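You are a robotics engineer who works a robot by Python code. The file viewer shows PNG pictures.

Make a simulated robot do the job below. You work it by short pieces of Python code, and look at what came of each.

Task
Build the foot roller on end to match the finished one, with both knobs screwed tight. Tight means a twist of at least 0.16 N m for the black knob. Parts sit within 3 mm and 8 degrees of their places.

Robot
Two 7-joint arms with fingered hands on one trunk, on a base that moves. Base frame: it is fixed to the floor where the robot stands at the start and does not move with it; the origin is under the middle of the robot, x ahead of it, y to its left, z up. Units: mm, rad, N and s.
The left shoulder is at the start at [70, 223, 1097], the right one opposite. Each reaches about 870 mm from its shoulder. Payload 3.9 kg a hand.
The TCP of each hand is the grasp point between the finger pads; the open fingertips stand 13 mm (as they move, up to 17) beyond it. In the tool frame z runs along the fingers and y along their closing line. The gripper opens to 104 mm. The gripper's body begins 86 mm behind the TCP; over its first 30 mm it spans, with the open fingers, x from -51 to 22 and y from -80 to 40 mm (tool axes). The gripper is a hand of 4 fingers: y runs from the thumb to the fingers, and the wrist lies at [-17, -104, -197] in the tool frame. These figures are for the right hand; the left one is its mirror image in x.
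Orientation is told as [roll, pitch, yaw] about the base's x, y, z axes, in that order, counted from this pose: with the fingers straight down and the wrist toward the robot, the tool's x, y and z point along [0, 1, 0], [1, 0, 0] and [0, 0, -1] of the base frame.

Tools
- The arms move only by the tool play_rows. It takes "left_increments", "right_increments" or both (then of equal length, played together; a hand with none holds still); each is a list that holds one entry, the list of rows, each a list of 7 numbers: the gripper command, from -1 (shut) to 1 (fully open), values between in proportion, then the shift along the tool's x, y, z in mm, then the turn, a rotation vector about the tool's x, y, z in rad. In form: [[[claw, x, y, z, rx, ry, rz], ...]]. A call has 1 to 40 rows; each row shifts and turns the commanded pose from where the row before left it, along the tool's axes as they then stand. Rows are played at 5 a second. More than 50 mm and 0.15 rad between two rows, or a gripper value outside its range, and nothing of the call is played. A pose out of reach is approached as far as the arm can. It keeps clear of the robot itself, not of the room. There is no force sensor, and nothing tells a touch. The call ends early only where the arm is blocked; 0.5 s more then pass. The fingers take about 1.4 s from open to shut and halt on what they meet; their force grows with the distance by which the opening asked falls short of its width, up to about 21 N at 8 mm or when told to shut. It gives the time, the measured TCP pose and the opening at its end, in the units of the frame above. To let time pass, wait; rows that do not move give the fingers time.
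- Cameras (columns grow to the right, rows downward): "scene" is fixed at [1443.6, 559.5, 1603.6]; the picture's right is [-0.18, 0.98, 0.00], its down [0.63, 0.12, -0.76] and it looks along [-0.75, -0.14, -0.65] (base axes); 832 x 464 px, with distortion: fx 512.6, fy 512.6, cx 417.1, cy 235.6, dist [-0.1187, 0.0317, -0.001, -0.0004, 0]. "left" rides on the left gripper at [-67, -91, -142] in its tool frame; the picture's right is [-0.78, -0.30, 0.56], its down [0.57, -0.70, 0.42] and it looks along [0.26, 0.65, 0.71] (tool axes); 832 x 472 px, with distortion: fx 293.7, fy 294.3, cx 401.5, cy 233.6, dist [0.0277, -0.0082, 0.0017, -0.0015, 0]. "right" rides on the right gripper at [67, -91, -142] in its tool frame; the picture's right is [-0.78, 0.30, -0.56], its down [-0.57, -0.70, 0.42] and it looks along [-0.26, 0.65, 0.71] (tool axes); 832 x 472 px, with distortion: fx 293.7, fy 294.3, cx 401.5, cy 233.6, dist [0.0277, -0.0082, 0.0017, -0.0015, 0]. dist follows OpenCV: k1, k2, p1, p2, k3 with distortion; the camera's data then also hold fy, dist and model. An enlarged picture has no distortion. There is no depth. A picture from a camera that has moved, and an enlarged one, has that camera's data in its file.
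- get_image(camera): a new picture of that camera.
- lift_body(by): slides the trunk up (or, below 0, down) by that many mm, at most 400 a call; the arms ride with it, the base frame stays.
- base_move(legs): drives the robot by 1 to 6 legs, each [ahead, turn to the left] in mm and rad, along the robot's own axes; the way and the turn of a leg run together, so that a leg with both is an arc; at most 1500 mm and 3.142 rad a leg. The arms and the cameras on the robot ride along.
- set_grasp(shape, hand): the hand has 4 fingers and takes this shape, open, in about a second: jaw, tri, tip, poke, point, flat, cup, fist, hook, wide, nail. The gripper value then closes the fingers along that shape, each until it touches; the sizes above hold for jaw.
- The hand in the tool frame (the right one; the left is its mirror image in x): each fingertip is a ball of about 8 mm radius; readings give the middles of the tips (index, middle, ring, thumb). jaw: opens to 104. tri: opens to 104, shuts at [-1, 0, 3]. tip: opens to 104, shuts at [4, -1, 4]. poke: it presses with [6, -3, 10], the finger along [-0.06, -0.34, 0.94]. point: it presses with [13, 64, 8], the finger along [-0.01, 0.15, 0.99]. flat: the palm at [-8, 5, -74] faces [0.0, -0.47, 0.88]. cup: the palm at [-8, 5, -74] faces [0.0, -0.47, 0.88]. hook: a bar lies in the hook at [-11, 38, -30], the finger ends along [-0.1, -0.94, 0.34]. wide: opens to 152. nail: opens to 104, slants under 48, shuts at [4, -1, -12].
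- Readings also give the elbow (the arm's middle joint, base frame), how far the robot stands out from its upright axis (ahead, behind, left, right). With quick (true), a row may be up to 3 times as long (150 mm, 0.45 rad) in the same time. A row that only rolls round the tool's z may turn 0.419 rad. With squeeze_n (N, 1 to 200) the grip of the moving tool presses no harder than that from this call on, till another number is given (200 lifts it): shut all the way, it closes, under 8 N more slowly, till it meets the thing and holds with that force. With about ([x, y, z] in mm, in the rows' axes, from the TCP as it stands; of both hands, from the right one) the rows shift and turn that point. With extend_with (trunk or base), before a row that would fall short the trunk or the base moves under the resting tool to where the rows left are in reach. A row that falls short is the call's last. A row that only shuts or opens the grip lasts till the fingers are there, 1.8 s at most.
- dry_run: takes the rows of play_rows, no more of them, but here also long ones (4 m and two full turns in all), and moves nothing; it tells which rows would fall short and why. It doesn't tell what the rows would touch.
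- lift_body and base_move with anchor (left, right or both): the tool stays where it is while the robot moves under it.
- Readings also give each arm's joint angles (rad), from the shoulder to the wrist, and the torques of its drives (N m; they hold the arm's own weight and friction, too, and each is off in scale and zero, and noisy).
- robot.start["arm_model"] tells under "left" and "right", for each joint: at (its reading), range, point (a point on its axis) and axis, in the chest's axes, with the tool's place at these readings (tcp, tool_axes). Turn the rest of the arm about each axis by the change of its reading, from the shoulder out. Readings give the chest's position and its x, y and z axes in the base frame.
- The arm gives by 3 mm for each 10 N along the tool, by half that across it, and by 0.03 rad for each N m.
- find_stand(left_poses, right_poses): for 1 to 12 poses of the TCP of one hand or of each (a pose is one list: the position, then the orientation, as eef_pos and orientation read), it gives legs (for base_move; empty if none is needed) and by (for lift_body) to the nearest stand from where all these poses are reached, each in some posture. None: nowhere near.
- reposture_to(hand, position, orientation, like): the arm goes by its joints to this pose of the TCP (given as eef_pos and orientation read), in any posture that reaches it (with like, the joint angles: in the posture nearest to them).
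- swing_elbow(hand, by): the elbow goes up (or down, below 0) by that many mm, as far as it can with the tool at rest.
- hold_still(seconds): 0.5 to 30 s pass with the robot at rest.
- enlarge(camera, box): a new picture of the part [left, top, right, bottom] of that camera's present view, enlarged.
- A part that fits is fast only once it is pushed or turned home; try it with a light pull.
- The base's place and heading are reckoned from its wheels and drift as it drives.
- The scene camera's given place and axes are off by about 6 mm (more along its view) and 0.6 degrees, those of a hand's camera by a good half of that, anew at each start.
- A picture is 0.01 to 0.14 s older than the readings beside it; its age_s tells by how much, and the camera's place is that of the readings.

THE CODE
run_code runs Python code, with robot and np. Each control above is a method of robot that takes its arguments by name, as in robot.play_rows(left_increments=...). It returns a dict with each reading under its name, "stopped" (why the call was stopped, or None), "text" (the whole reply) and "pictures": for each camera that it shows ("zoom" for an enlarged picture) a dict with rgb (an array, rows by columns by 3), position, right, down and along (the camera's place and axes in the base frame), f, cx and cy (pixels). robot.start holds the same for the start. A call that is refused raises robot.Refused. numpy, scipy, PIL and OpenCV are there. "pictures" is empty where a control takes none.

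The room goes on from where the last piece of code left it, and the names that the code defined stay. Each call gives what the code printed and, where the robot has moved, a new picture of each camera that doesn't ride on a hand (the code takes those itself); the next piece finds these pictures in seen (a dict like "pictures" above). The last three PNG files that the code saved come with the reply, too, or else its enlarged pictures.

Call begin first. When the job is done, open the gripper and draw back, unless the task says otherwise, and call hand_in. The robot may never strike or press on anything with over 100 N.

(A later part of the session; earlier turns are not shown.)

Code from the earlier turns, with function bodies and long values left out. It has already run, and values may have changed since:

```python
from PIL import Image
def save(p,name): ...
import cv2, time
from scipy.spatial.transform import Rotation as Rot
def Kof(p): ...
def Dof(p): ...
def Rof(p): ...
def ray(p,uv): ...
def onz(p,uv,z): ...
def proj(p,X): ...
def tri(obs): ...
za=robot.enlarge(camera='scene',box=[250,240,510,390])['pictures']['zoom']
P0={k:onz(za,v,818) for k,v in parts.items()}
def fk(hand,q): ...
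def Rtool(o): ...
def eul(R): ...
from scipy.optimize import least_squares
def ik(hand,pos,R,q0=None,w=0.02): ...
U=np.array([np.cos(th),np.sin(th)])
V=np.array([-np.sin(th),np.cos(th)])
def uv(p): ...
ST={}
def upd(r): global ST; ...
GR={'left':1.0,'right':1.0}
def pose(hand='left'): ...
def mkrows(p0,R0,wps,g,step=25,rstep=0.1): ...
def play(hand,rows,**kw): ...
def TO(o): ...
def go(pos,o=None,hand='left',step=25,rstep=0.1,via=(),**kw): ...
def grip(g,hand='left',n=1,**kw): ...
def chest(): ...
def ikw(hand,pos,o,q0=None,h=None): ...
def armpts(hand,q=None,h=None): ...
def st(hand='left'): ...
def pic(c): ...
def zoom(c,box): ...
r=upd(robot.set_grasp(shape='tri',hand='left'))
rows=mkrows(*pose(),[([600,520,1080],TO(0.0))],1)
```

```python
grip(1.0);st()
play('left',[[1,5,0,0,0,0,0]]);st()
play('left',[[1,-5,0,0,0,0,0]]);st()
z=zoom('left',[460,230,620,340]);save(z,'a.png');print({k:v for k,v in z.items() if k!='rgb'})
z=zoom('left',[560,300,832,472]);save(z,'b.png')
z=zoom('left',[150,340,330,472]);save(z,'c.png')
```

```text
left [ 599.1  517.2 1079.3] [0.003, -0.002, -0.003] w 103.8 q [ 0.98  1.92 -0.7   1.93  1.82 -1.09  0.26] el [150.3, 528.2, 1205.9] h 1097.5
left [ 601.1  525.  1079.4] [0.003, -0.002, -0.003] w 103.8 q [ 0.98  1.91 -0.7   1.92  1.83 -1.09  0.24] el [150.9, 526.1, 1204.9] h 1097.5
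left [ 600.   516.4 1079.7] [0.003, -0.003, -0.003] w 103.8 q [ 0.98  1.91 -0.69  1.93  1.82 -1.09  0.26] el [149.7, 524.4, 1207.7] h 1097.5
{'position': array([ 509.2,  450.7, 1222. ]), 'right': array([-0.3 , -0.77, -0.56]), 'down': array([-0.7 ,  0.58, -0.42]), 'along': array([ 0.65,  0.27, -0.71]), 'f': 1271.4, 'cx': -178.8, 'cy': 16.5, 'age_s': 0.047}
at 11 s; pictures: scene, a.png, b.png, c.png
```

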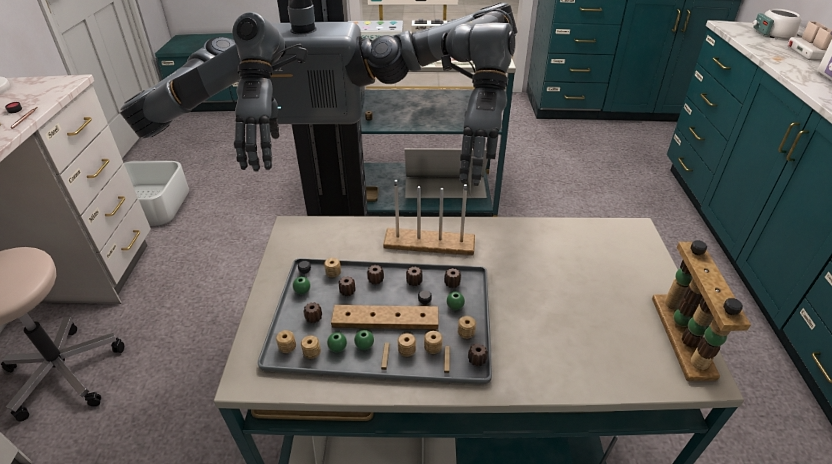

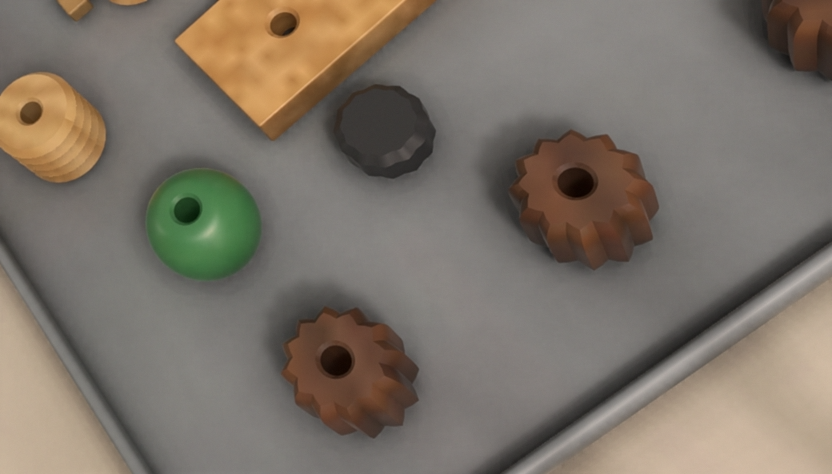

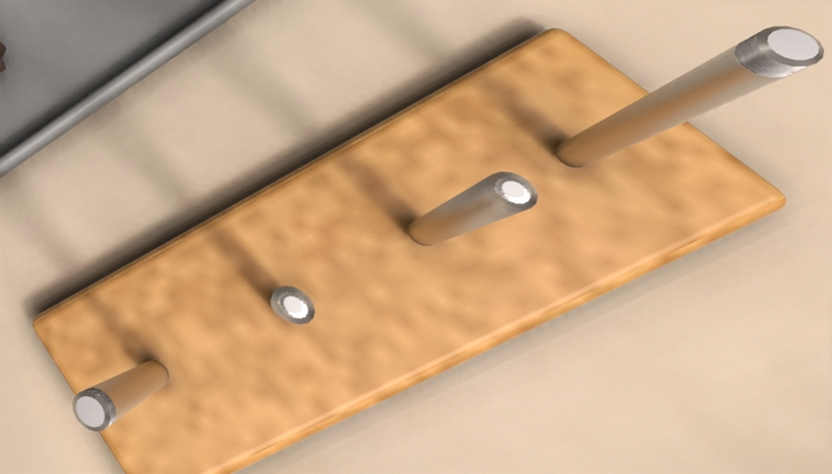

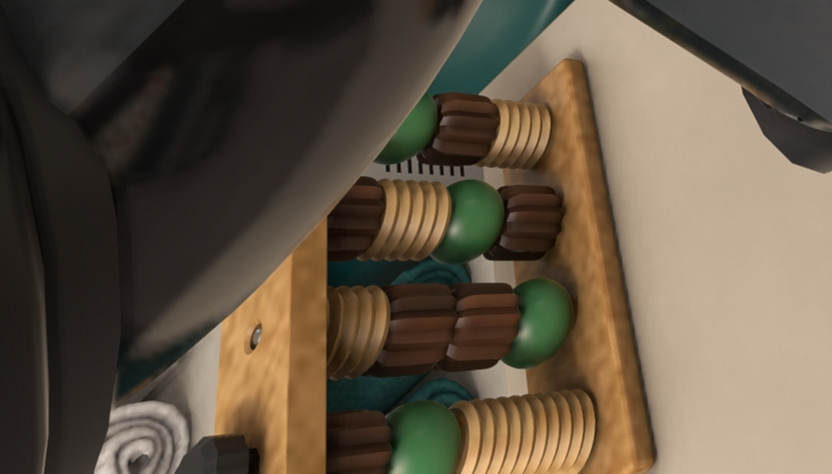

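```python
def s2():
    print(ST['time_s'],np.array(ST['left_eef_pos']),ST['left_orientation'],ST['left_joint angles'],ST['chest position'])
for i in range(2):
    upd(robot.hold_still(seconds=0.5));s2()
for d in [(0,0,0)]*3+[(1,0,0)]*5+[(-1,0,0)]*5+[(0,1,0)]*4+[(0,-1,0)]*4+[(0,0,-2)]*3:
    play('left',[[1,*d,0,0,0]]);print(d,end=' ');s2()
```

```text
11.3 [ 600.1  516.6 1079.3] [0.003, -0.002, -0.003] [0.977, 1.911, -0.695, 1.932, 1.819, -1.089, 0.258] [128.6, 22.1, 1097.5]
11.8 [ 600.1  516.6 1079.3] [0.003, -0.002, -0.003] [0.977, 1.911, -0.695, 1.932, 1.819, -1.089, 0.258] [128.6, 22.1, 1097.5]
(0, 0, 0) 12.1 [ 600.1  516.7 1079.2] [0.003, -0.002, -0.003] [0.977, 1.911, -0.695, 1.932, 1.819, -1.089, 0.258] [128.6, 22.2, 1097.5]
(0, 0, 0) 12.4 [ 600.1  516.6 1079.3] [0.003, -0.002, -0.003] [0.977, 1.911, -0.695, 1.932, 1.819, -1.089, 0.258] [128.6, 22.1, 1097.5]
(0, 0, 0) 12.7 [ 600.1  516.7 1079.3] [0.003, -0.002, -0.003] [0.977, 1.911, -0.695, 1.932, 1.819, -1.089, 0.258] [128.6, 22.1, 1097.5]
(1, 0, 0) 13.4 [ 599.6  520.3 1080.6] [0.003, -0.002, -0.003] [0.977, 1.911, -0.695, 1.927, 1.82, -1.091, 0.255] [128.6, 22.2, 1097.5]
(1, 0, 0) 13.9 [ 599.9  520.5 1079.3] [0.003, -0.002, -0.003] [0.976, 1.911, -0.695, 1.925, 1.82, -1.089, 0.251] [128.6, 22.2, 1097.5]
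(1, 0, 0) 14.4 [ 600.3  520.6 1078.5] [0.003, -0.002, -0.003] [0.976, 1.911, -0.696, 1.922, 1.822, -1.089, 0.248] [128.6, 22.1, 1097.5]
(1, 0, 0) 15.1 [ 599.5  522.7 1081.4] [0.003, -0.002, -0.003] [0.976, 1.909, -0.695, 1.918, 1.824, -1.091, 0.244] [128.6, 22.2, 1097.5]
(1, 0, 0) 15.7 [ 598.5  523.8 1080.8] [0.003, -0.002, -0.003] [0.976, 1.909, -0.695, 1.915, 1.826, -1.091, 0.243] [128.6, 22.2, 1097.5]
(-1, 0, 0) 16.4 [ 600.   521.1 1079.9] [0.003, -0.002, -0.003] [0.974, 1.913, -0.695, 1.918, 1.826, -1.089, 0.244] [128.7, 22.2, 1097.5]
(-1, 0, 0) 16.7 [ 600.6  521.7 1078.9] [0.003, -0.002, -0.003] [0.974, 1.911, -0.695, 1.92, 1.824, -1.089, 0.246] [128.6, 22.2, 1097.5]
(-1, 0, 0) 17.2 [ 600.3  521.7 1079.8] [0.003, -0.002, -0.003] [0.976, 1.909, -0.695, 1.922, 1.822, -1.089, 0.25] [128.6, 22.2, 1097.5]
(-1, 0, 0) 17.6 [ 599.3  519.7 1079.8] [0.003, -0.002, -0.003] [0.974, 1.913, -0.695, 1.927, 1.822, -1.087, 0.253] [128.6, 22.2, 1097.5]
(-1, 0, 0) 18.1 [ 598.8  518.1 1079.2] [0.003, -0.002, -0.003] [0.974, 1.916, -0.693, 1.936, 1.822, -1.086, 0.258] [128.5, 22.1, 1097.5]
(0, 1, 0) 18.5 [ 599.7  517.6 1080.3] [0.003, -0.002, -0.003] [0.974, 1.909, -0.693, 1.93, 1.819, -1.087, 0.258] [128.6, 22.2, 1097.5]
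(0, 1, 0) 19.1 [ 601.1  518.8 1078.8] [0.003, -0.002, -0.003] [0.976, 1.904, -0.693, 1.927, 1.815, -1.091, 0.258] [128.7, 22.2, 1097.5]
(0, 1, 0) 19.4 [ 601.4  517.6 1079.4] [0.003, -0.002, -0.003] [0.977, 1.901, -0.691, 1.927, 1.812, -1.094, 0.262] [128.5, 22.1, 1097.5]
(0, 1, 0) 20.0 [ 603.4  518.3 1079.6] [0.003, -0.002, -0.003] [0.979, 1.892, -0.689, 1.918, 1.806, -1.1, 0.262] [128.7, 22.2, 1097.5]
(0, -1, 0) 20.6 [ 601.   518.  1079.1] [0.003, -0.002, -0.003] [0.976, 1.899, -0.691, 1.925, 1.81, -1.093, 0.26] [128.6, 22.1, 1097.5]
(0, -1, 0) 21.3 [ 600.7  519.1 1079.9] [0.003, -0.002, -0.003] [0.974, 1.908, -0.691, 1.929, 1.815, -1.091, 0.26] [128.7, 22.2, 1097.5]
(0, -1, 0) 21.9 [ 600.2  517.5 1080.6] [0.003, -0.002, -0.003] [0.974, 1.911, -0.691, 1.93, 1.82, -1.091, 0.258] [128.5, 22.1, 1097.5]
(0, -1, 0) 22.4 [ 599.7  517.9 1080.2] [0.003, -0.002, -0.003] [0.974, 1.915, -0.691, 1.932, 1.822, -1.087, 0.257] [128.6, 22.1, 1097.5]
(0, 0, -2) 22.9 [ 598.9  519.  1081.9] [0.003, -0.002, -0.003] [0.976, 1.913, -0.689, 1.927, 1.822, -1.094, 0.255] [128.6, 22.1, 1097.5]
(0, 0, -2) 23.4 [ 599.5  517.3 1082.8] [0.003, -0.002, -0.003] [0.979, 1.909, -0.686, 1.927, 1.822, -1.101, 0.258] [128.6, 22.1, 1097.5]
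(0, 0, -2) 24.0 [ 598.4  517.5 1085.3] [0.003, -0.002, -0.003] [0.983, 1.904, -0.681, 1.92, 1.822, -1.11, 0.257] [128.6, 22.1, 1097.5]
at 24 s; pictures: scene
```

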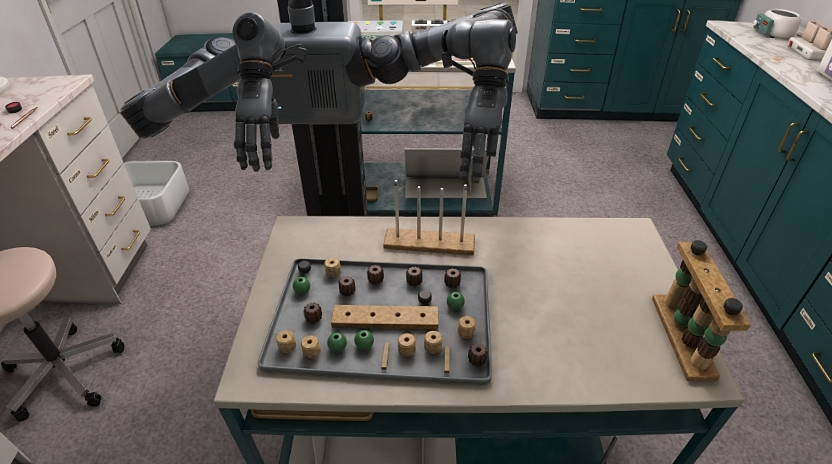

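```python
from scipy import ndimage as ndi
def rectify(p,C,half=14,res=0.125,ex=(1,0,0),ey=(0,1,0)):
    n=int(half/res);a=np.arange(-n,n+1)*res
    X=np.array(C,float)[None,None]+a[None,:,None]*np.array(ex,float)+a[:,None,None]*np.array(ey,float)
    Xc=(X.reshape(-1,3)-np.array(p['position']))@Rof(p)
    if 'dist' in p: m=proj(p,X.reshape(-1,3))
    else: m=np.c_[p['f']*Xc[:,0]/Xc[:,2]+p['cx'],p['f']*Xc[:,1]/Xc[:,2]+p['cy']]
    m=m.reshape(2*n+1,2*n+1,2).astype(np.float32)
    return cv2.remap(p['rgb'],m[...,0],m[...,1],cv2.INTER_LINEAR,borderMode=cv2.BORDER_REPLICATE),n
def findcirc(p,C,rs,sign,search=8,res=0.125,ex=(1,0,0),ey=(0,1,0)):
    im,n=rectify(p,C,search+max(rs)+2,res,ex,ey)
    g=np.log(im.astype(np.float32).mean(2)+8);g=cv2.GaussianBlur(g,(0,0),0.2/res)
    gx=cv2.Sobel(g,cv2.CV_32F,1,0)/8/res;gy=cv2.Sobel(g,cv2.CV_32F,0,1)/8/res
    mg=np.hypot(gx,gy)+1e-6;s=np.sqrt(mg)/mg;gx=gx*s;gy=gy*s
    best=None
    yy,xx=np.mgrid[-n:n+1,-n:n+1];mask=np.hypot(xx,yy)*res<=search
    for r in rs:
        k=int(r/res)+5;y,x=np.mgrid[-k:k+1,-k:k+1];d=np.hypot(x,y)+1e-6
        w=np.exp(-0.5*((d-r/res)/1.0)**2);w/=w.sum()
        sc=sign*(cv2.filter2D(gx,-1,(w*x/d).astype(np.float32))+cv2.filter2D(gy,-1,(w*y/d).astype(np.float32)))
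        sc=np.where(mask,sc,-9);j=np.unravel_index(sc.argmax(),sc.shape)
        if best is None or sc[j]>best[0]:best=(float(sc[j]),r,j)
    sc,r,j=best
    X=np.array(C,float)+(j[1]-n)*res*np.array(ex)+(j[0]-n)*res*np.array(ey)
    vis=im.copy();cv2.circle(vis,(int(j[1]),int(j[0])),int(round(r/res)),(255,0,0),1);cv2.circle(vis,(int(j[1]),int(j[0])),1,(255,0,0),1)
    return X,r,sc,vis
def montage(ims,name,cols=6,size=200,labels=None):
    rows=(len(ims)+cols-1)//cols;M=np.zeros((rows*size,cols*size,3),np.uint8)
    for i,im in enumerate(ims):
        t=cv2.resize(im,(size,size),interpolation=cv2.INTER_AREA)
        if labels:cv2.putText(t,str(labels[i]),(2,14),cv2.FONT_HERSHEY_SIMPLEX,0.45,(255,255,0),1)
        M[i//cols*size:(i//cols+1)*size,i%cols*size:(i%cols+1)*size]=t
    Image.fromarray(M).save(name)
def zoomat(cam,full,X,w=138):
    u,v=proj(full,X)[0];H,W=full['rgb'].shape[:2];h=w*H/W
    l=np.clip(u-w/2,0,W-w);t=np.clip(v-h/2,0,H-h)
    return zoom(cam,[l,t,l+w,t+h])
def inview(p,X,m=4):
    if (np.array(X)-p['position'])@p['along']<30:return False
    d=np.array(X)-p['position']
    if d@p['along']/np.linalg.norm(d)<0.5:return False
    u,v=proj(p,X)[0];H,W=p['rgb'].shape[:2]
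    return m<u<W-m and m<v<H-m
F={k:v.copy() for k,v in P0.items()}
F.update(r1=np.array([515.,342,956]),r2=np.array([511.5,393.5,946]),r3=np.array([508.,445.3,946]),r4=np.array([504.,497,956]))
for i,uv_ in enumerate([(322,222),(397,223),(472,224),(548,225)]):F['b%d'%(i+1)]=onz(za,uv_,797)
def spec(k):
    if k[0]=='r':return np.arange(1.6,3.5,0.15),-1
    return np.arange(4.0,5.6,0.15),1
def survey(cam,keys,fix=lambda p:p,search=9,name='m.png'):
    full=fix(pic(cam));out={};ims=[];lab=[]
    for k in keys:
        if not inview(full,F[k]):continue
        z0=zoomat(cam,full,F[k]);z=fix(z0)
        rs,sg=spec(k)
        X,r,sc,vis=findcirc(z,F[k],rs,sg,search)
        out[k]=dict(cam={a:b for a,b in z0.items() if a!='rgb'},uv=proj(z,X)[0],X=X,r=r,sc=sc)
        ims.append(vis);lab.append(f'{k} r{r:.1f} s{sc:.2f}')
    if name and ims:montage(ims,name,labels=lab)
    return out
t0=time.time()
VIEWS=[]
o=survey('left',list(F));print(time.time()-t0)
for k,v in o.items():print(k,v['X'],v['X']-F[k],round(v['r'],2),round(v['sc'],2))
```

```text
55.54370093345642
W1 [654.64 220.93 818.  ] [-0.12 -0.38  0.  ] 4.6 0.87
D1 [659.23 322.82 818.  ] [0.   0.62 0.  ] 4.45 1.17
D2 [648.7  409.41 818.  ] [-0.25  1.62  0.  ] 4.45 1.08
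D3 [638.5  494.42 818.  ] [-0.38  2.38  0.  ] 4.45 1.05
G1 [722.41 170.23 818.  ] [ 0.88 -0.5   0.  ] 4.45 1.02
D4 [705.44 269.98 818.  ] [0.88 0.75 0.  ] 4.45 1.01
G2 [705.3  509.42 818.  ] [-0.5  2.5  0. ] 4.45 0.96
D5 [793.11 221.84 818.  ] [1.25 0.88 0.  ] 4.45 1.01
W2 [772.59 541.14 818.  ] [0.38 2.75 0.  ] 4.45 0.83
W3 [876.24 193.99 818.  ] [2.25 0.62 0.  ] 4.45 0.84
W4 [879.14 247.04 818.  ] [1.75 1.38 0.  ] 4.45 0.89
G3 [857.92 294.21 818.  ] [1.38 0.88 0.  ] 4.45 0.96
G4 [841.84 345.65 818.  ] [1.12 1.62 0.  ] 4.45 0.96
W5 [837.98 430.79 818.  ] [0.38 2.62 0.  ] 4.6 0.82
W6 [822.11 480.54 818.  ] [0.12 2.5  0.  ] 4.45 0.94
D6 [837.33 569.61 818.  ] [0.38 3.   0.  ] 4.45 0.98
r1 [514.12 340.75 956.  ] [-0.88 -1.25  0.  ] 2.95 0.77
r2 [510.   394.38 946.  ] [-1.5   0.88  0.  ] 2.2 0.91
r3 [506.38 446.43 946.  ] [-1.62  1.12  0.  ] 2.2 0.91
r4 [503.38 499.38 956.  ] [-0.62  2.38  0.  ] 2.95 0.8
b1 [782.8  292.86 797.  ] [5.25 1.25 0.  ] 4.75 0.89
b2 [774.26 344.53 797.  ] [5.12 1.88 0.  ] 4.75 0.93
b3 [765.62 396.01 797.  ] [4.88 2.38 0.  ] 4.75 0.92
b4 [756.98 447.72 797.  ] [4.75 2.5  0.  ] 4.75 0.91
at 24 s; pictures: m.png
```

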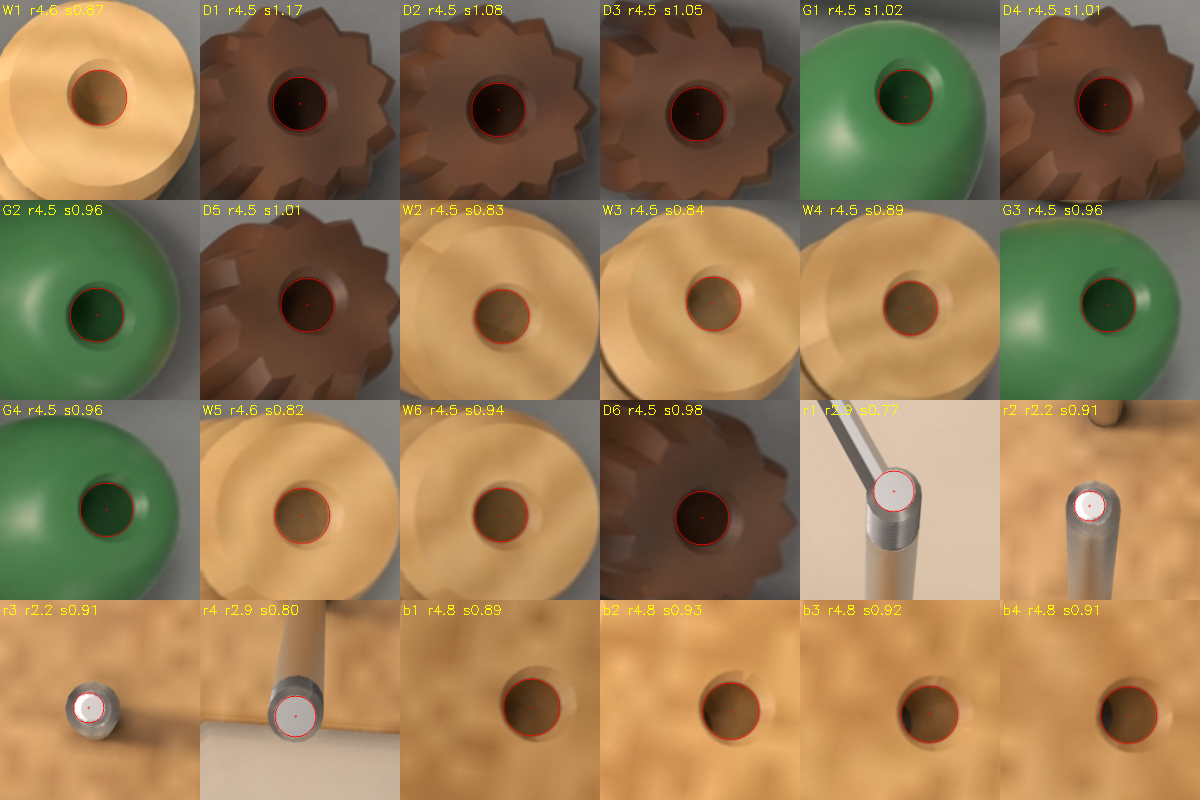

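```python
CMD={'left':(np.array([599.8,518.2,1085.4]),Rtool([0.003,-0.002,-0.003])),'right':pose('right')}
def sync(hand='left'): CMD[hand]=pose(hand)
def play(hand,rows,**kw):
    for i in range(0,len(rows),40):
        r=upd(robot.play_rows(**{hand+'_increments':[rows[i:i+40]]},**kw))
        p,R=CMD[hand]
        for w in rows[i:i+40]:
            p=p+R@np.array(w[1:4]);R=R@Rot.from_rotvec(w[4:7]).as_matrix()
        CMD[hand]=(p,R)
        if r.get('stopped'):
            print(r['text'][:600]);sync(hand);break
    return r
def err(hand='left'):
    p,R=pose(hand);return p-CMD[hand][0],Rot.from_matrix(R@CMD[hand][1].T).as_rotvec()*1000
def go(pos,o=None,hand='left',step=25,rstep=0.1,via=(),**kw):
    p,R=CMD[hand]; R1=R if o is None else TO(o)
    rows=mkrows(p,R,[(a,TO(b)) for a,b in via]+[(pos,R1)],GR[hand],step,rstep)
    r=play(hand,rows,**kw)
    e,er=err(hand)
    if np.linalg.norm(e)>3.5 or np.linalg.norm(er)>15: print('  go err',e,er)
    return r
def survey(cam,keys,fix=lambda p:p,search=9,name=None,w=240):
    full=fix(pic(cam));out={};ims=[];lab=[]
    H,W=full['rgb'].shape[:2];h=w*H/W
    todo=[k for k in keys if inview(full,F[k],8)]
    px={k:proj(full,F[k])[0] for k in todo}
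    while todo:
        k0=min(todo,key=lambda k:px[k][0]);best=None
        for t in np.arange(px[k0][1]-h+16,px[k0][1]-15,6):
            l=np.clip(px[k0][0]-18,0,W-w);t=np.clip(t,0,H-h)
            c=[k for k in todo if k==k0 or (l+15<px[k][0]<l+w-15 and t+15<px[k][1]<t+h-15)]
            if best is None or len(c)>len(best[0]):best=(c,l,t)
        c,l,t=best
        z0=zoom(cam,[l,t,l+w,t+h]);z=fix(z0)
        for k in c:
            todo.remove(k);rs,sg=spec(k)
            X,r,sc,vis=findcirc(z,F[k],rs,sg,search)
            out[k]=dict(cam={a:b for a,b in z0.items() if a!='rgb'},uv=proj(z,X)[0],X=X,r=r,sc=sc)
            ims.append(vis);lab.append(f'{k} r{r:.1f} s{sc:.2f}')
    if name and ims:montage(ims,name,labels=lab,cols=8,size=150)
    return out
def spec(k):
    if k in('r1','r4'):return [2.8,3.0],-1
    if k[0]=='r':return [2.1,2.3],-1
    if k[0]=='b':return [4.75],1
    return [4.5],1
VIEWS=[('left',pose(),o)]
for k in F:
    if k[0]=='b':F[k]=(F[k]+o[k]['X'])/2-[0,0,3]
t0=time.time()
for i,(pos,yaw) in enumerate([([560,560,1040],-0.3),([700,520,1030],0.3)]):
    go(pos,yaw);st();print(err())
    o=survey('left',list(F),name=f'm{i}.png');VIEWS.append(('left',pose(),o));print(time.time()-t0)
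```

```text
left [ 560.6  560.2 1040.7] [-0.002, -0.002, -0.299] w 103.8 q [ 0.92  2.03 -0.8   1.82  2.21 -1.01 -0.37] el [127.9, 515.3, 1217.3] h 1097.5
(array([0.6, 0.2, 0.7]), array([-2.5 , -1.32,  1.  ]))
14.771020889282227
left [ 699.5  521.6 1030.7] [-0.005, 0.003, 0.308] w 103.8 q [ 1.07  1.49 -0.81  1.72  1.31 -1.22  0.68] el [250.7, 532.8, 1145.5] h 1097.3
(array([-0.5,  1.6,  0.7]), array([-5.67,  1.37,  8.01]))
33.46534299850464
at 27 s; pictures: scene, m0.png, m1.png
```

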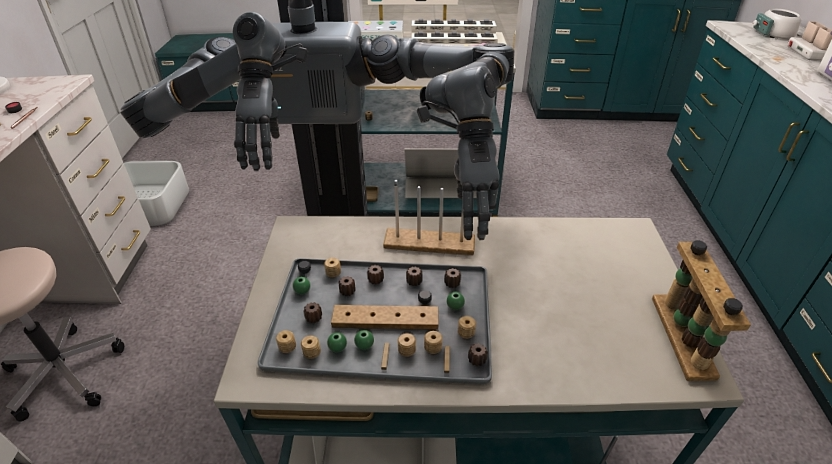

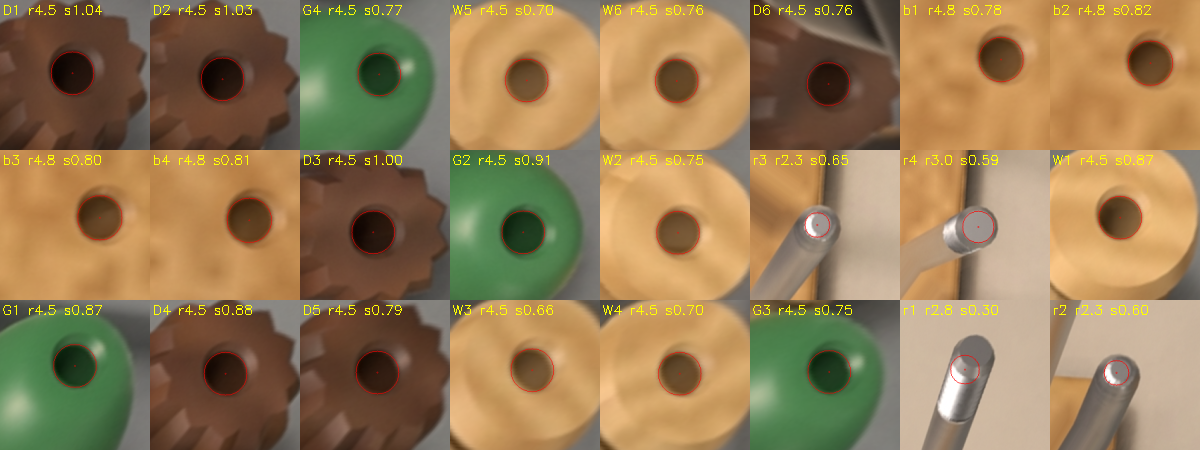

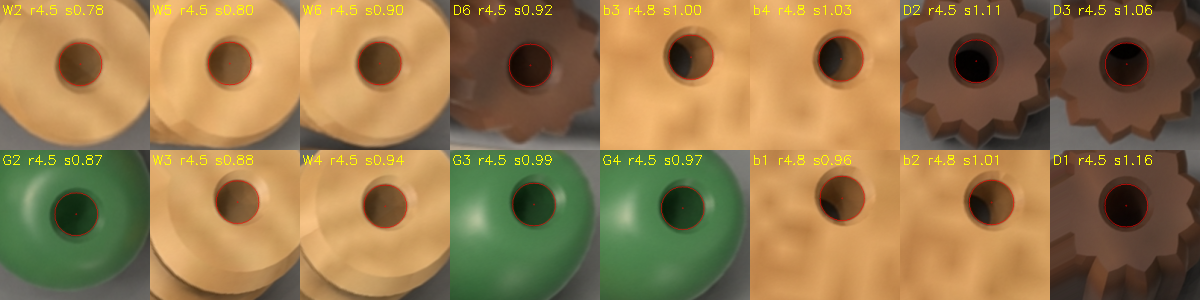

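```python
for i,uv_ in enumerate([(322,222),(397,223),(472,224),(548,225)]):F['b%d'%(i+1)]=onz(za,uv_,800)+[0,1.5,0]
for i,(pos,yaw) in enumerate([([740,400,1030],-0.7),([640,420,1020],-1.2),([530,480,1010],-0.6),([540,440,1010],-0.1),([520,540,1020],0.3)]):
    go(pos,yaw);st();print(err())
    o=survey('left',list(F),name=f'm{i}.png');VIEWS.append(('left',pose(),o));print({k:round(v['sc'],2) for k,v in o.items()})
```

```text
left [ 739.2  399.8 1031.4] [-0.006, 0.003, -0.699] w 103.8 q [ 1.19  1.17 -0.72  1.43  1.75 -1.33 -0.36] el [336.6, 500.0, 1120.6] h 1099.6
(array([-0.8, -0.2,  1.4]), array([-2.66,  6.16,  1.01]))
{'W6': 0.07, 'D6': 0.99, 'b4': 0.98, 'D1': 1.09, 'D4': 1.01, 'G3': 0.93, 'G4': 0.93, 'W5': 0.81, 'b1': 0.87, 'b2': 0.93, 'b3': 0.96, 'D2': 1.09, 'W2': 0.81, 'W1': 0.87, 'G1': 0.99, 'D5': 0.96, 'W3': 0.78, 'W4': 0.85}
left [ 640.2  422.  1019.2] [-0.004, 0.002, -1.2] w 103.8 q [ 0.99  1.35 -0.56  1.56  2.07 -1.54 -0.85] el [280.8, 524.2, 1121.6] h 1101.1
(array([ 0.2,  2. , -0.8]), array([0.41, 4.45, 0.  ]))
{'W1': 0.87, 'D1': 1.07, 'G1': 0.84, 'D4': 0.93, 'D5': 0.39, 'W3': 0.32, 'W4': 0.16, 'G3': 0.1, 'b1': 0.81, 'D2': 1.04, 'G4': 0.05, 'W5': 0.09, 'W6': 0.91, 'b2': 0.86, 'b3': 0.66, 'b4': 0.06, 'D3': 1.02, 'G2': 0.96, 'r1': 0.63, 'r2': 0.95, 'r3': 0.95, 'r4': 0.8}
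left [ 531.9  480.7 1011.3] [-0.005, -0.002, -0.597] w 103.8 q [ 0.57  2.18 -0.53  2.    2.52 -0.91 -0.69] el [112.5, 492.9, 1260.2] h 1101.1
(array([1.9, 0.7, 1.3]), array([-5.26,  1.16,  2.99]))
{'D1': 0.99, 'D2': 0.99, 'G2': 0.18, 'W2': 0.05, 'W5': 0.27, 'W6': 0.19, 'D6': 0.07, 'r2': 0.48, 'r3': 0.54, 'b2': 0.74, 'b3': 0.74, 'b4': 0.75, 'W1': 0.8, 'G1': 0.78, 'D4': 0.79, 'D5': 0.7, 'W3': 0.58, 'W4': 0.62, 'G3': 0.67, 'G4': 0.7, 'r1': 0.3, 'b1': 0.7, 'D3': 0.99, 'r4': 0.5}
left [ 539.9  438.8 1010.9] [0.002, 0.003, -0.095] w 103.8 q [ 0.47  2.38 -0.43  2.32  2.12 -0.58  0.21] el [99.4, 458.0, 1303.2] h 1102.0
(array([-0.1, -1.2,  0.9]), array([2.28, 2.79, 5.  ]))
{'D1': 1.04, 'D2': 0.98, 'D4': 0.88, 'W2': 0.73, 'G4': 0.77, 'W5': 0.68, 'W6': 0.21, 'D6': 0.51, 'b1': 0.76, 'b2': 0.79, 'b3': 0.77, 'b4': 0.78, 'D3': 1.02, 'G2': 0.87, 'r1': 0.36, 'r2': 0.57, 'r3': 0.45, 'r4': 0.31, 'W1': 0.84, 'G1': 0.91, 'D5': 0.81, 'W3': 0.68, 'W4': 0.71, 'G3': 0.76}
left [ 519.2  539.7 1019.4] [-0.005, 0.003, 0.3] w 103.8 q [ 0.63  2.4  -0.71  2.25  1.89 -0.64  0.54] el [79.9, 454.7, 1293.6] h 1102.1
(array([-0.8, -0.3, -0.6]), array([-5.66,  1.39,  0.01]))
{'D2': 1.05, 'G2': 0.92, 'W2': 0.77, 'W5': 0.75, 'W6': 0.79, 'D6': 0.75, 'b2': 0.86, 'b3': 0.83, 'b4': 0.81, 'D3': 1.02, 'r2': 0.63, 'r3': 0.62, 'r4': 0.31, 'D4': 0.96, 'D5': 0.92, 'W4': 0.79, 'G3': 0.85, 'G4': 0.87, 'b1': 0.85, 'D1': 1.1}
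at 35 s; pictures: scene, m2.png, m3.png, m4.png
```

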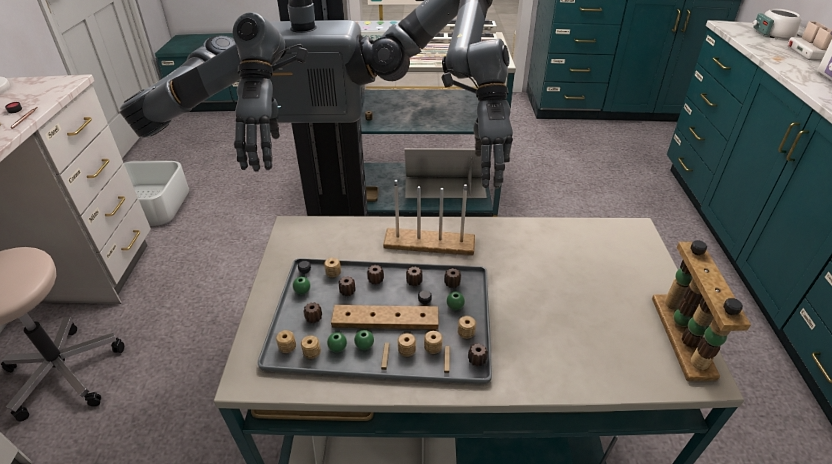

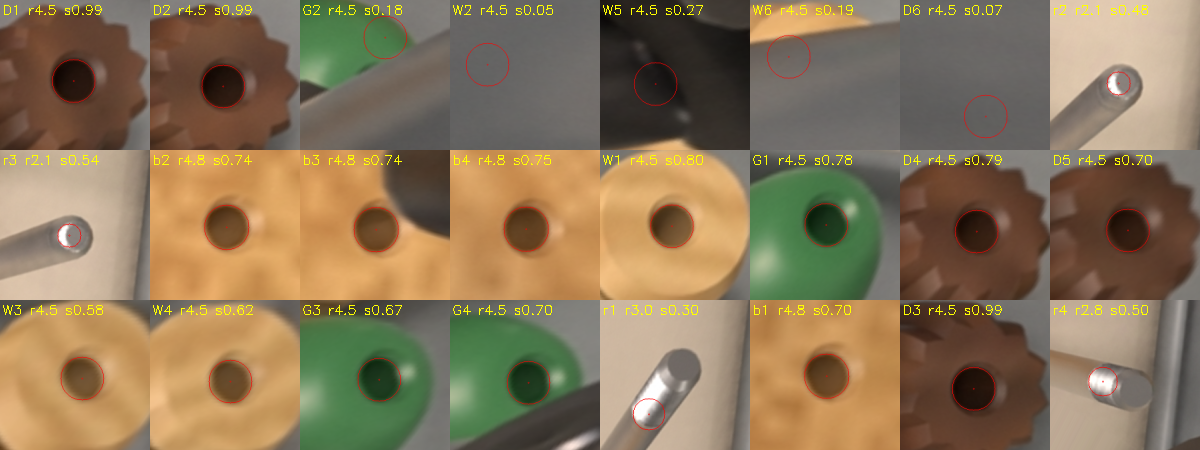

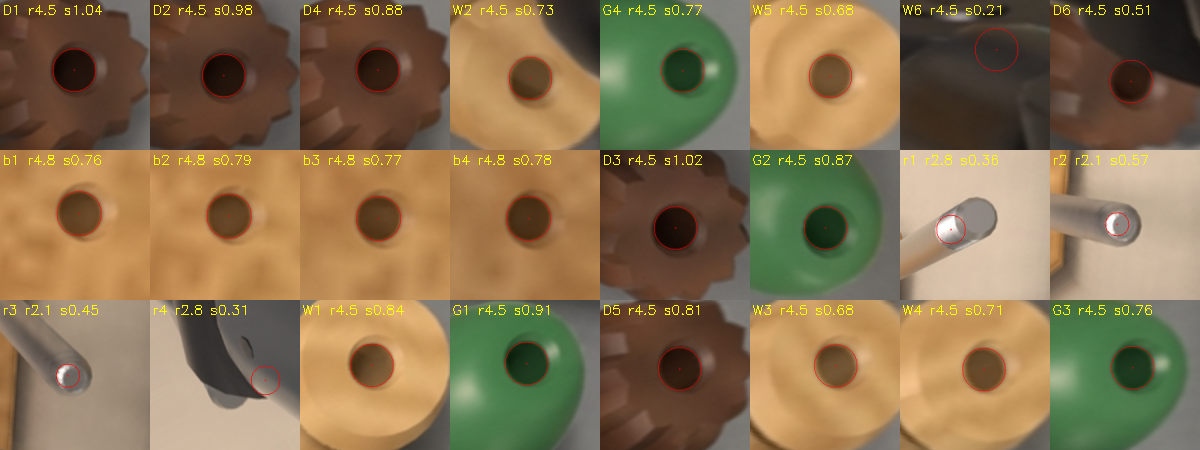

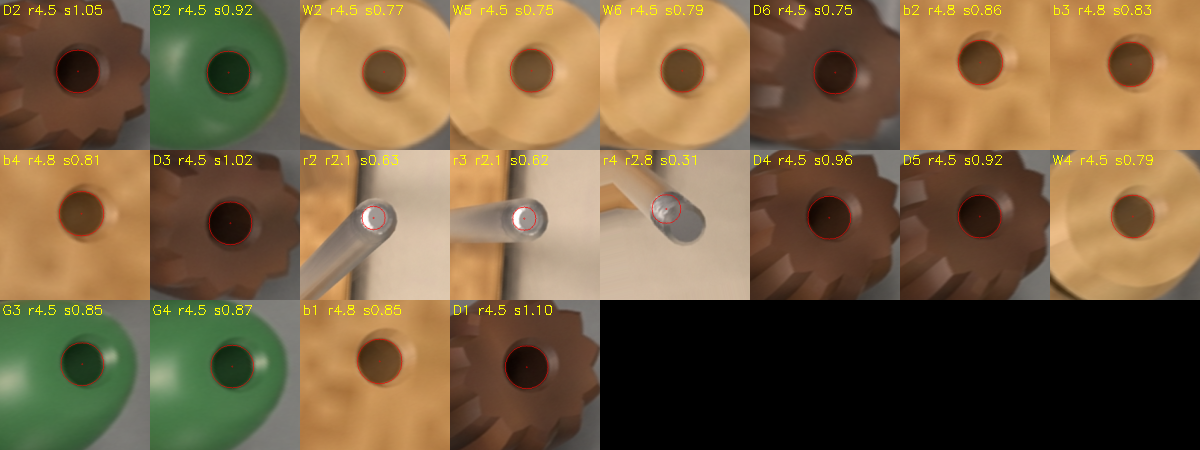

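```python
def survey_scene(keys,fix=lambda p:p,name=None,search=9): return survey('scene',keys,fix,search,name,w=140)
o=survey_scene(list(F),name='m0.png');VIEWS.append(('scene',None,o));print({k:round(v['sc'],2) for k,v in o.items()})
o=survey('right',list(F),name='m1.png');VIEWS.append(('right',pose('right'),o));print({k:round(v['sc'],2) for k,v in o.items()})
CAL={c:np.zeros(6) for c in('left','right','scene')}
def fixcam(p,c,extra=None):
    x=CAL[c] if extra is None else extra
    R=Rof(p);q=dict(p);R2=R@Rot.from_rotvec(x[3:]/1000).as_matrix()
    q['position']=np.array(p['position'])+R@x[:3];q['right'],q['down'],q['along']=R2.T
    return q
def bundle(thr=0.6,verbose=True):
    keys=list(F);ki={k:i for i,k in enumerate(keys)};cams=['left','right','scene']
    obs=[]
    for vi,(c,ps,o) in enumerate(VIEWS):
        for k,v in o.items():
            if k in ki and v['sc']>(0.44 if k in('r2','r3') else (thr if c!='scene' else 0.5)):
                cm=v['cam'];obs.append((vi,cams.index(c),ki[k],np.array(cm['position']),Rof(cm),np.array([(v['uv'][0]-cm['cx'])/cm['f'],(v['uv'][1]-cm['cy'])/cm['f']])))
    vi=np.array([o[0] for o in obs]);ci=np.array([o[1] for o in obs]);fi=np.array([o[2] for o in obs])
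    Pc=np.array([o[3] for o in obs]);Rc=np.array([o[4] for o in obs]);N=np.array([o[5] for o in obs])
    nv=len(VIEWS);ish=np.array([v[0]!='scene' for v in VIEWS])
    def un(x):return x[:18].reshape(3,6),x[18:18+6*nv].reshape(nv,6)*ish[:,None],x[18+6*nv:].reshape(-1,3)
    def rp(x):
        cal,vn,X=un(x)
        pos=Pc+np.einsum('nij,nj->ni',Rc,cal[ci,:3])+vn[vi,:3]
        R=Rot.from_rotvec(vn[vi,3:]/1000).as_matrix()@Rc@Rot.from_rotvec(cal[ci,3:]/1000).as_matrix()
        Xc=np.einsum('nji,nj->ni',R,X[fi]-pos)
        return (Xc[:,:2]-N*Xc[:,2:3])*(Xc[:,2:3]/np.linalg.norm(Xc,axis=1,keepdims=True))
    X0=np.array([F[k] for k in keys])
    def f(x):
        cal,vn,X=un(x);e=rp(x)/0.15
        e=np.sign(e)*np.sqrt(2*(np.sqrt(1+e**2)-1))
        return np.r_[e.ravel(),(cal/np.array([[4,4,4,8,8,8]]*2+[[10,10,10,15,15,15]])).ravel(),(x[18:18+6*nv].reshape(nv,6)/[0.8,0.8,0.8,1,1,1]).ravel(),((X-X0)/20).ravel()]
    s=least_squares(f,np.r_[np.zeros(18+6*nv),X0.ravel()],max_nfev=60)
    cal,vn,X=un(s.x);e=np.linalg.norm(rp(s.x),axis=1)
    for i,c in enumerate(cams):CAL[c]=cal[i]
    for k in keys:F[k]=X[ki[k]]
    if verbose:
        print('rms',np.sqrt((e**2).mean()),'med',np.median(e),[(int(vi[i]),keys[fi[i]],round(e[i],1)) for i in np.where(e>0.6)[0]])
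        C=np.linalg.inv(s.jac.T@s.jac);print(cal);print('sd',np.sqrt(np.diag(C))[:18].reshape(3,6));print(vn)
        for k in keys:print(k,F[k])
bundle()
```

```text
{'D5': 1.36, 'W3': 1.18, 'W4': 1.21, 'G3': 1.34, 'G4': 1.37, 'b1': 1.21, 'b2': 1.25, 'W1': 1.2, 'D1': 1.38, 'G1': 1.3, 'D4': 1.36, 'r1': 1.03, 'r2': 0.94, 'r3': 0.93, 'r4': 1.12, 'G2': 1.28, 'W2': 1.22, 'W5': 1.22, 'W6': 1.27, 'b3': 1.22, 'b4': 1.22, 'D2': 1.39, 'D3': 1.32, 'D6': 1.42}
{'D2': 1.08, 'G2': 0.98, 'G4': 0.86, 'W5': 0.78, 'W6': 0.87, 'b2': 0.85, 'b3': 0.85, 'b4': 0.86, 'W2': 0.85, 'D6': 0.84, 'D1': 1.11, 'G1': 0.9, 'D4': 0.96, 'D5': 0.91, 'W3': 0.73, 'W4': 0.77, 'G3': 0.84, 'b1': 0.85, 'W1': 0.77}
rms 0.058459047734374985 med 0.045471776730320546 []
[[-2.32 -1.48  2.39  1.58  1.59  5.71]
 [-0.94 -3.14  3.37  3.36 -2.49 -4.05]
 [-1.97  1.68 -6.    1.67  2.93  3.85]]
sd [[1.38 1.14 1.71 1.74 1.44 2.06]
 [1.78 1.53 1.9  2.23 1.97 2.3 ]
 [2.78 2.47 3.43 1.49 2.34 1.98]]
[[-0.01 -1.75 -0.33  0.14 -0.62 -2.42]
 [ 0.31  0.05 -0.55 -0.51 -0.48  0.31]
 [-0.05  0.8  -0.19  1.5   0.02 -0.56]
 [ 0.17 -0.35  0.26 -0.39 -0.15  0.39]
 [-0.04  0.08 -0.22  0.46 -0.58 -0.15]
 [-0.16  0.05  0.12 -0.09  0.6   0.08]
 [-0.06  0.69  0.05 -0.35  1.15  0.62]
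 [-0.42  0.32  0.86 -0.89  0.03  1.63]
 [ 0.   -0.   -0.   -0.    0.    0.  ]
 [ 0.15  0.09 -0.06  0.   -0.    0.09]]
W1 [655.23 221.38 818.76]
D1 [660.7  322.86 818.83]
D2 [650.96 409.29 818.89]
D3 [641.57 493.96 819.04]
G1 [722.32 170.39 818.68]
D4 [706.29 269.86 818.67]
G2 [708.29 508.45 818.99]
D5 [793.21 221.18 818.67]
W2 [775.65 539.51 818.99]
W3 [875.65 192.92 818.76]
W4 [879.05 245.63 818.75]
G3 [858.44 292.76 818.78]
G4 [842.93 343.94 818.77]
W5 [839.88 428.88 818.91]
W6 [824.63 478.73 818.92]
D6 [840.47 567.44 818.99]
r1 [516.27 343.64 961.61]
r2 [512.54 395.3  948.06]
r3 [509.44 446.92 948.09]
r4 [506.94 498.84 961.76]
b1 [781.93 293.   800.55]
b2 [773.85 344.16 800.62]
b3 [765.83 395.35 800.58]
b4 [757.68 446.59 800.66]
at 35 s; pictures: m0.png, m1.png
```

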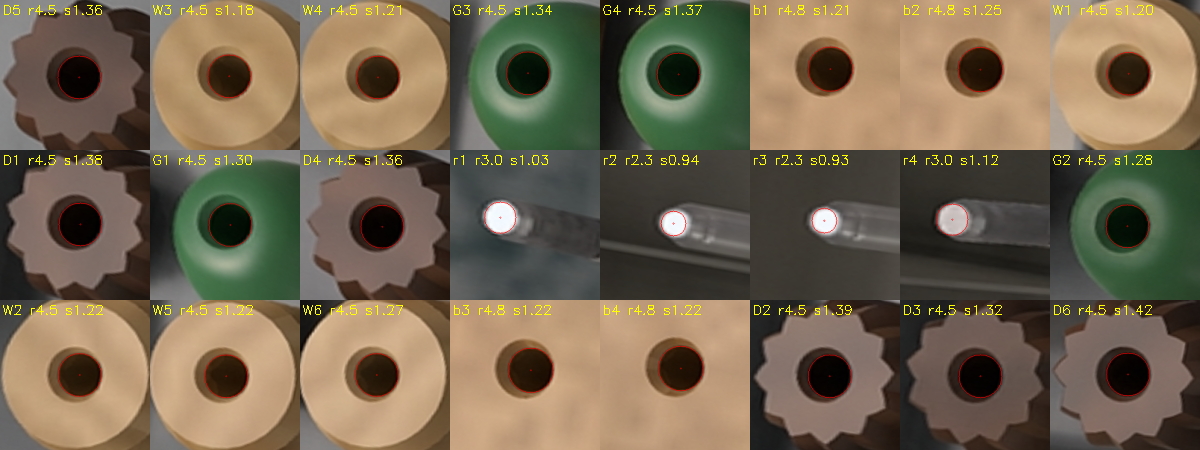

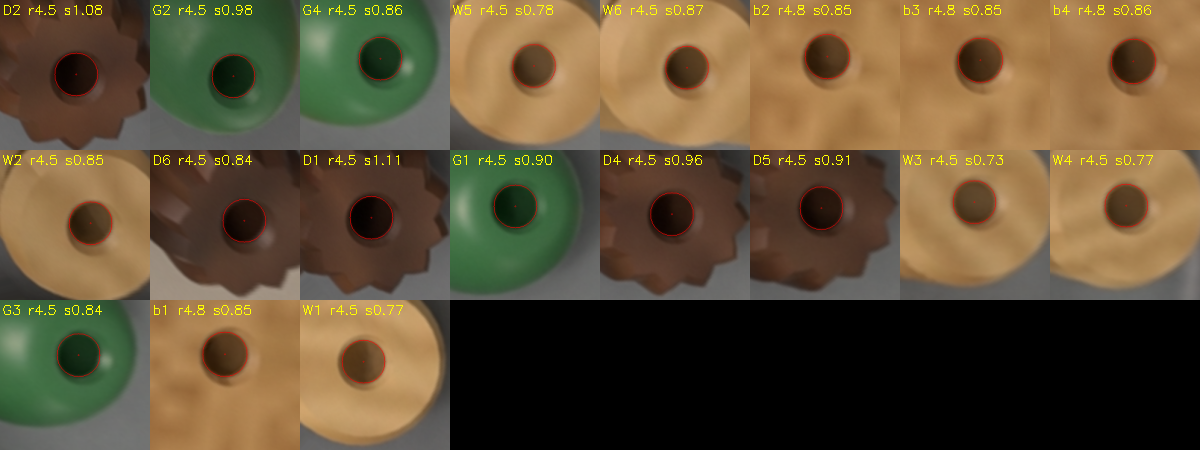

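```python
FX={c:(lambda p,c=c:fixcam(p,c)) for c in CAL}
def B(u,v,z): return np.array([*(u*U+v*V),z])
tgt=B(640,-130,980);o_=[0,-0.45,1.25]
print(ikw('right',tgt,o_,ST['right_joint angles']))
rows=mkrows(*CMD['right'],[(B(640,-80,1060),TO([0,-0.2,0.7])),(tgt,TO(o_))],1)
print(robot.dry_run(right_increments=[rows])['text'])
go(B(640,-40,1060),[0,-0.2,0.7],hand='right');st('right')
o=survey('right',list(F),FX['right'],4);VIEWS.append(('right',pose('right'),o))
go(tgt,o_,hand='right');st('right')
o=survey('right',list(F),FX['right'],4,name='m1.png');VIEWS.append(('right',pose('right'),o))
save(pic('right'),'right.png')
for pos,o_ in [([680,480,1040],[0.0,0.45,-0.2]),([700,450,1030],[0.5,0.0,-0.2]),([700,450,1030],[-0.45,0.1,-0.2])]:
    go(pos,o_);st()
    o=survey('left',list(F),FX['left'],3);VIEWS.append(('left',pose(),o))
go([700,450,1030],0.0)
bundle()
```

```text
(array([ 0.5 ,  1.54, -0.39,  2.29,  1.96, -0.57, -0.37]), np.float64(0.03168922030414369), np.float64(0.2193173124680441), array([ 367.  , -446.69, 1108.21]))
every row is in reach
right fingertips at the last pose, as now bent (base frame): [[657.0, 38.0, 1002.0], [679.0, 32.0, 1002.0], [702.0, 23.0, 1006.0], [634.0, -69.0, 953.0]]
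right [ 635.5   71.5 1058.5] [-0.002, -0.198, 0.703] w 103.6 q [ 0.99  0.97 -0.59  2.36  1.   -1.46  0.86] el [490.1, -333.7, 1055.2] h 1100.9
right [650.1 -17.9 979.8] [-0.003, -0.457, 1.252] w 103.6 q [ 0.28  1.12 -0.09  2.3   1.62 -0.92 -0.26] el [366.7, -422.1, 988.3] h 1100.9
left [ 679.5  480.2 1039. ] [-0.005, 0.456, -0.199] w 103.8 q [ 1.23  1.1  -0.67  1.31  1.43 -1.81  0.05] el [351.4, 488.8, 1122.5] h 1100.9
left [ 700.8  449.4 1028.6] [0.496, 0.006, -0.199] w 103.8 q [ 0.92  1.33 -0.66  1.97  0.95 -1.35  0.28] el [274.2, 525.6, 1104.4] h 1100.8
left [ 700.4  449.6 1028.8] [-0.452, 0.102, -0.2] w 103.8 q [ 0.95  1.17 -0.39  1.38  1.73 -1.48  0.15] el [308.4, 515.1, 1086.4] h 1100.8
rms 0.07719302522863354 med 0.054952065241369544 []
[[-1.92 -1.06  2.76  3.35  1.7   6.58]
 [-1.29 -2.71  3.06  1.1  -0.93 -2.06]
 [-2.84  1.35 -5.69  0.95  3.45  5.61]]
sd [[0.74 0.67 0.89 0.98 0.93 1.12]
 [1.08 0.93 1.09 1.36 1.18 1.15]
 [1.66 1.48 2.44 1.19 1.45 1.13]]
[[-0.03 -1.78 -0.31 -0.21 -0.5  -2.41]
 [ 0.39  0.09 -0.62 -0.64 -0.43  0.33]
 [-0.06  0.51 -0.09  1.07  0.03 -0.57]
 [ 0.17 -0.59  0.39 -0.36 -0.07  0.33]
 [-0.01 -0.04 -0.15  0.75 -0.94 -0.16]
 [-0.17  0.1   0.03 -0.02  0.5   0.13]
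 [-0.18  0.67 -0.   -0.59  1.18  0.71]
 [-0.43  0.37  0.79 -1.45  0.05  1.64]
 [-0.    0.   -0.   -0.   -0.   -0.  ]
 [ 0.34  0.18 -0.17 -0.16 -0.5   1.59]
 [-0.2  -0.32  0.84 -0.52  0.02  0.33]
 [ 0.04  0.32 -0.73  0.32  1.32 -1.51]
 [ 0.2  -1.12  0.14 -0.02 -0.54  0.82]
 [ 0.18  1.   -0.03  0.33 -0.01 -0.73]
 [-0.27  0.65 -0.08  1.05 -0.15 -0.4 ]]
W1 [655.05 220.98 818.38]
D1 [660.71 322.43 818.34]
D2 [651.09 408.88 818.35]
D3 [641.87 493.61 818.38]
G1 [722.07 169.83 818.35]
D4 [706.21 269.36 818.28]
G2 [708.61 507.98 818.4 ]
D5 [793.04 220.53 818.34]
W2 [776.03 538.92 818.45]
W3 [875.45 192.12 818.5 ]
W4 [878.92 244.86 818.48]
G3 [858.42 292.   818.44]
G4 [842.95 343.24 818.42]
W5 [840.06 428.17 818.48]
W6 [824.92 478.05 818.48]
D6 [840.91 566.75 818.51]
r1 [516.12 343.53 960.99]
r2 [512.47 395.17 947.29]
r3 [509.49 446.82 947.24]
r4 [507.06 498.78 960.96]
b1 [781.94 292.35 800.15]
b2 [773.92 343.55 800.2 ]
b3 [765.98 394.75 800.14]
b4 [757.94 446.02 800.17]
at 47 s; pictures: scene, m1.png, right.png
```

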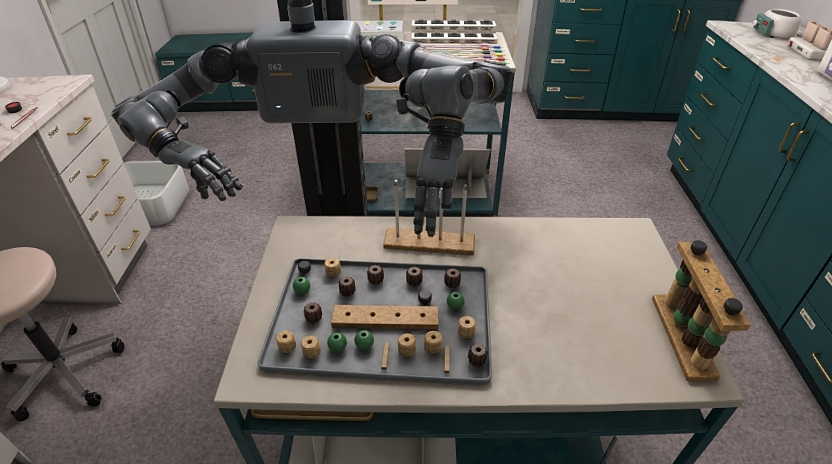

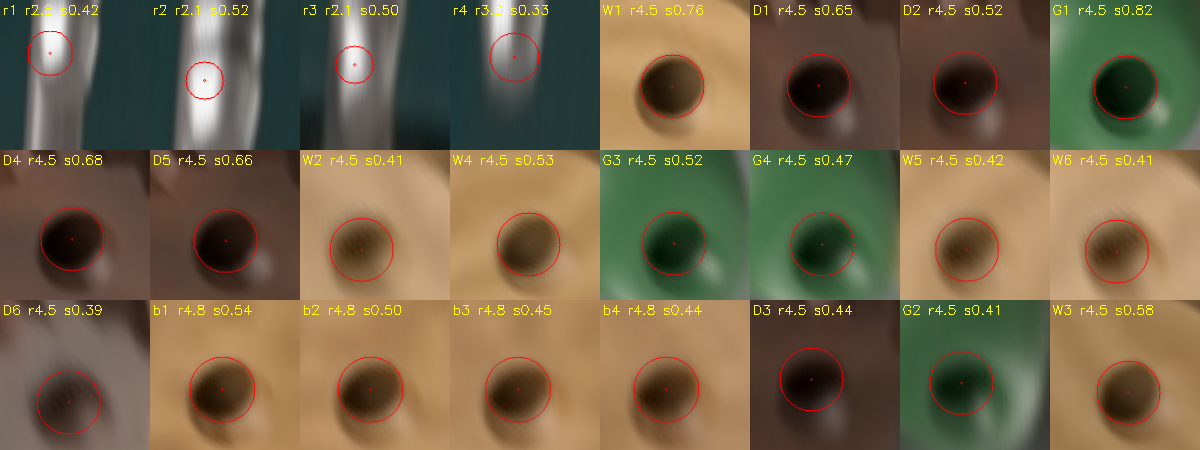

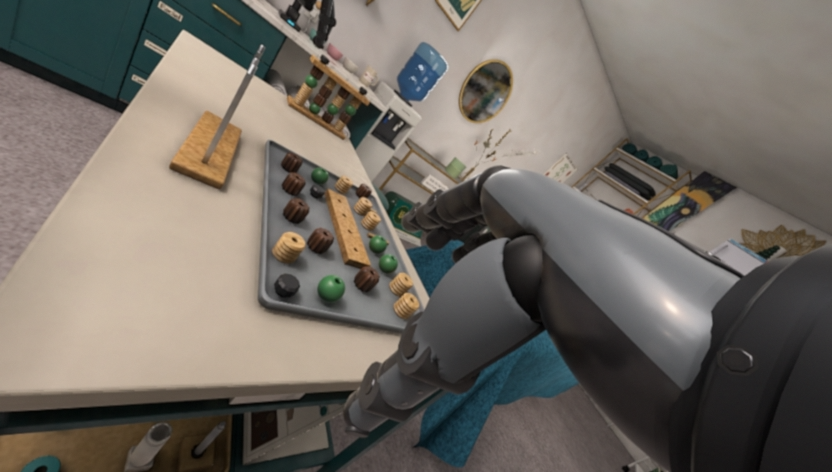

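```python
VIEWS[10]=('right',VIEWS[10][1],VIEWS[10][2]);VIEWS[11]=('right',VIEWS[11][1],{k:v for k,v in VIEWS[11][2].items() if k[0]!='r'})
go(B(690,-140,990),[0,-0.55,1.5],hand='right');st('right')
go([620,400,1030],0.06);st()
def gw(w): return w/52-1
for w in (70,56,46,38,28):
    grip(gw(w));print(w,ST['left_gripper_width'],ST['left_fingertips'])
grip(gw(56))
Rf=FX['right'](pic('right'));save(Rf,'right.png')
save(zoomat('right',Rf,[600,400,1080],220),'a.png')
Sf=FX['scene'](pic('scene'));save(zoomat('scene',Sf,[600,400,1080],220),'b.png')
```

```text
right [701.4 -19.6 990.5] [0.0, -0.552, 1.499] w 103.6 q [ 0.52  0.95 -0.13  1.91  1.94 -1.16 -0.69] el [422.8, -377.7, 976.5] h 1101.1
left [ 618.8  399.7 1031.7] [0.002, -0.002, 0.064] w 103.8 q [ 0.66  1.61 -0.36  2.2   1.38 -1.25  0.75] el [200.2, 542.1, 1139.3] h 1101.1
70 67.5 [[-11.6, 42.2, 4.7], [11.8, 41.1, 3.8], [30.1, -6.7, -53.8], [-0.1, -41.1, 3.4]]
56 56.5 [[-10.0, 35.6, 4.8], [11.2, 35.5, 4.0], [30.1, -6.7, -53.8], [-0.4, -35.2, 2.6]]
46 45.1 [[-9.6, 29.8, 3.7], [11.1, 31.5, 5.0], [30.1, -6.7, -53.8], [-0.2, -30.3, 2.7]]
38 38.3 [[-8.5, 26.8, 4.2], [10.7, 26.9, 3.9], [30.1, -6.7, -53.8], [0.9, -26.3, 3.2]]
28 26.6 [[-8.8, 20.7, 4.3], [11.4, 19.3, 2.4], [29.2, -7.0, -54.7], [0.1, -19.7, 1.9]]
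at 57 s; pictures: scene, right.png, a.png, b.png
```

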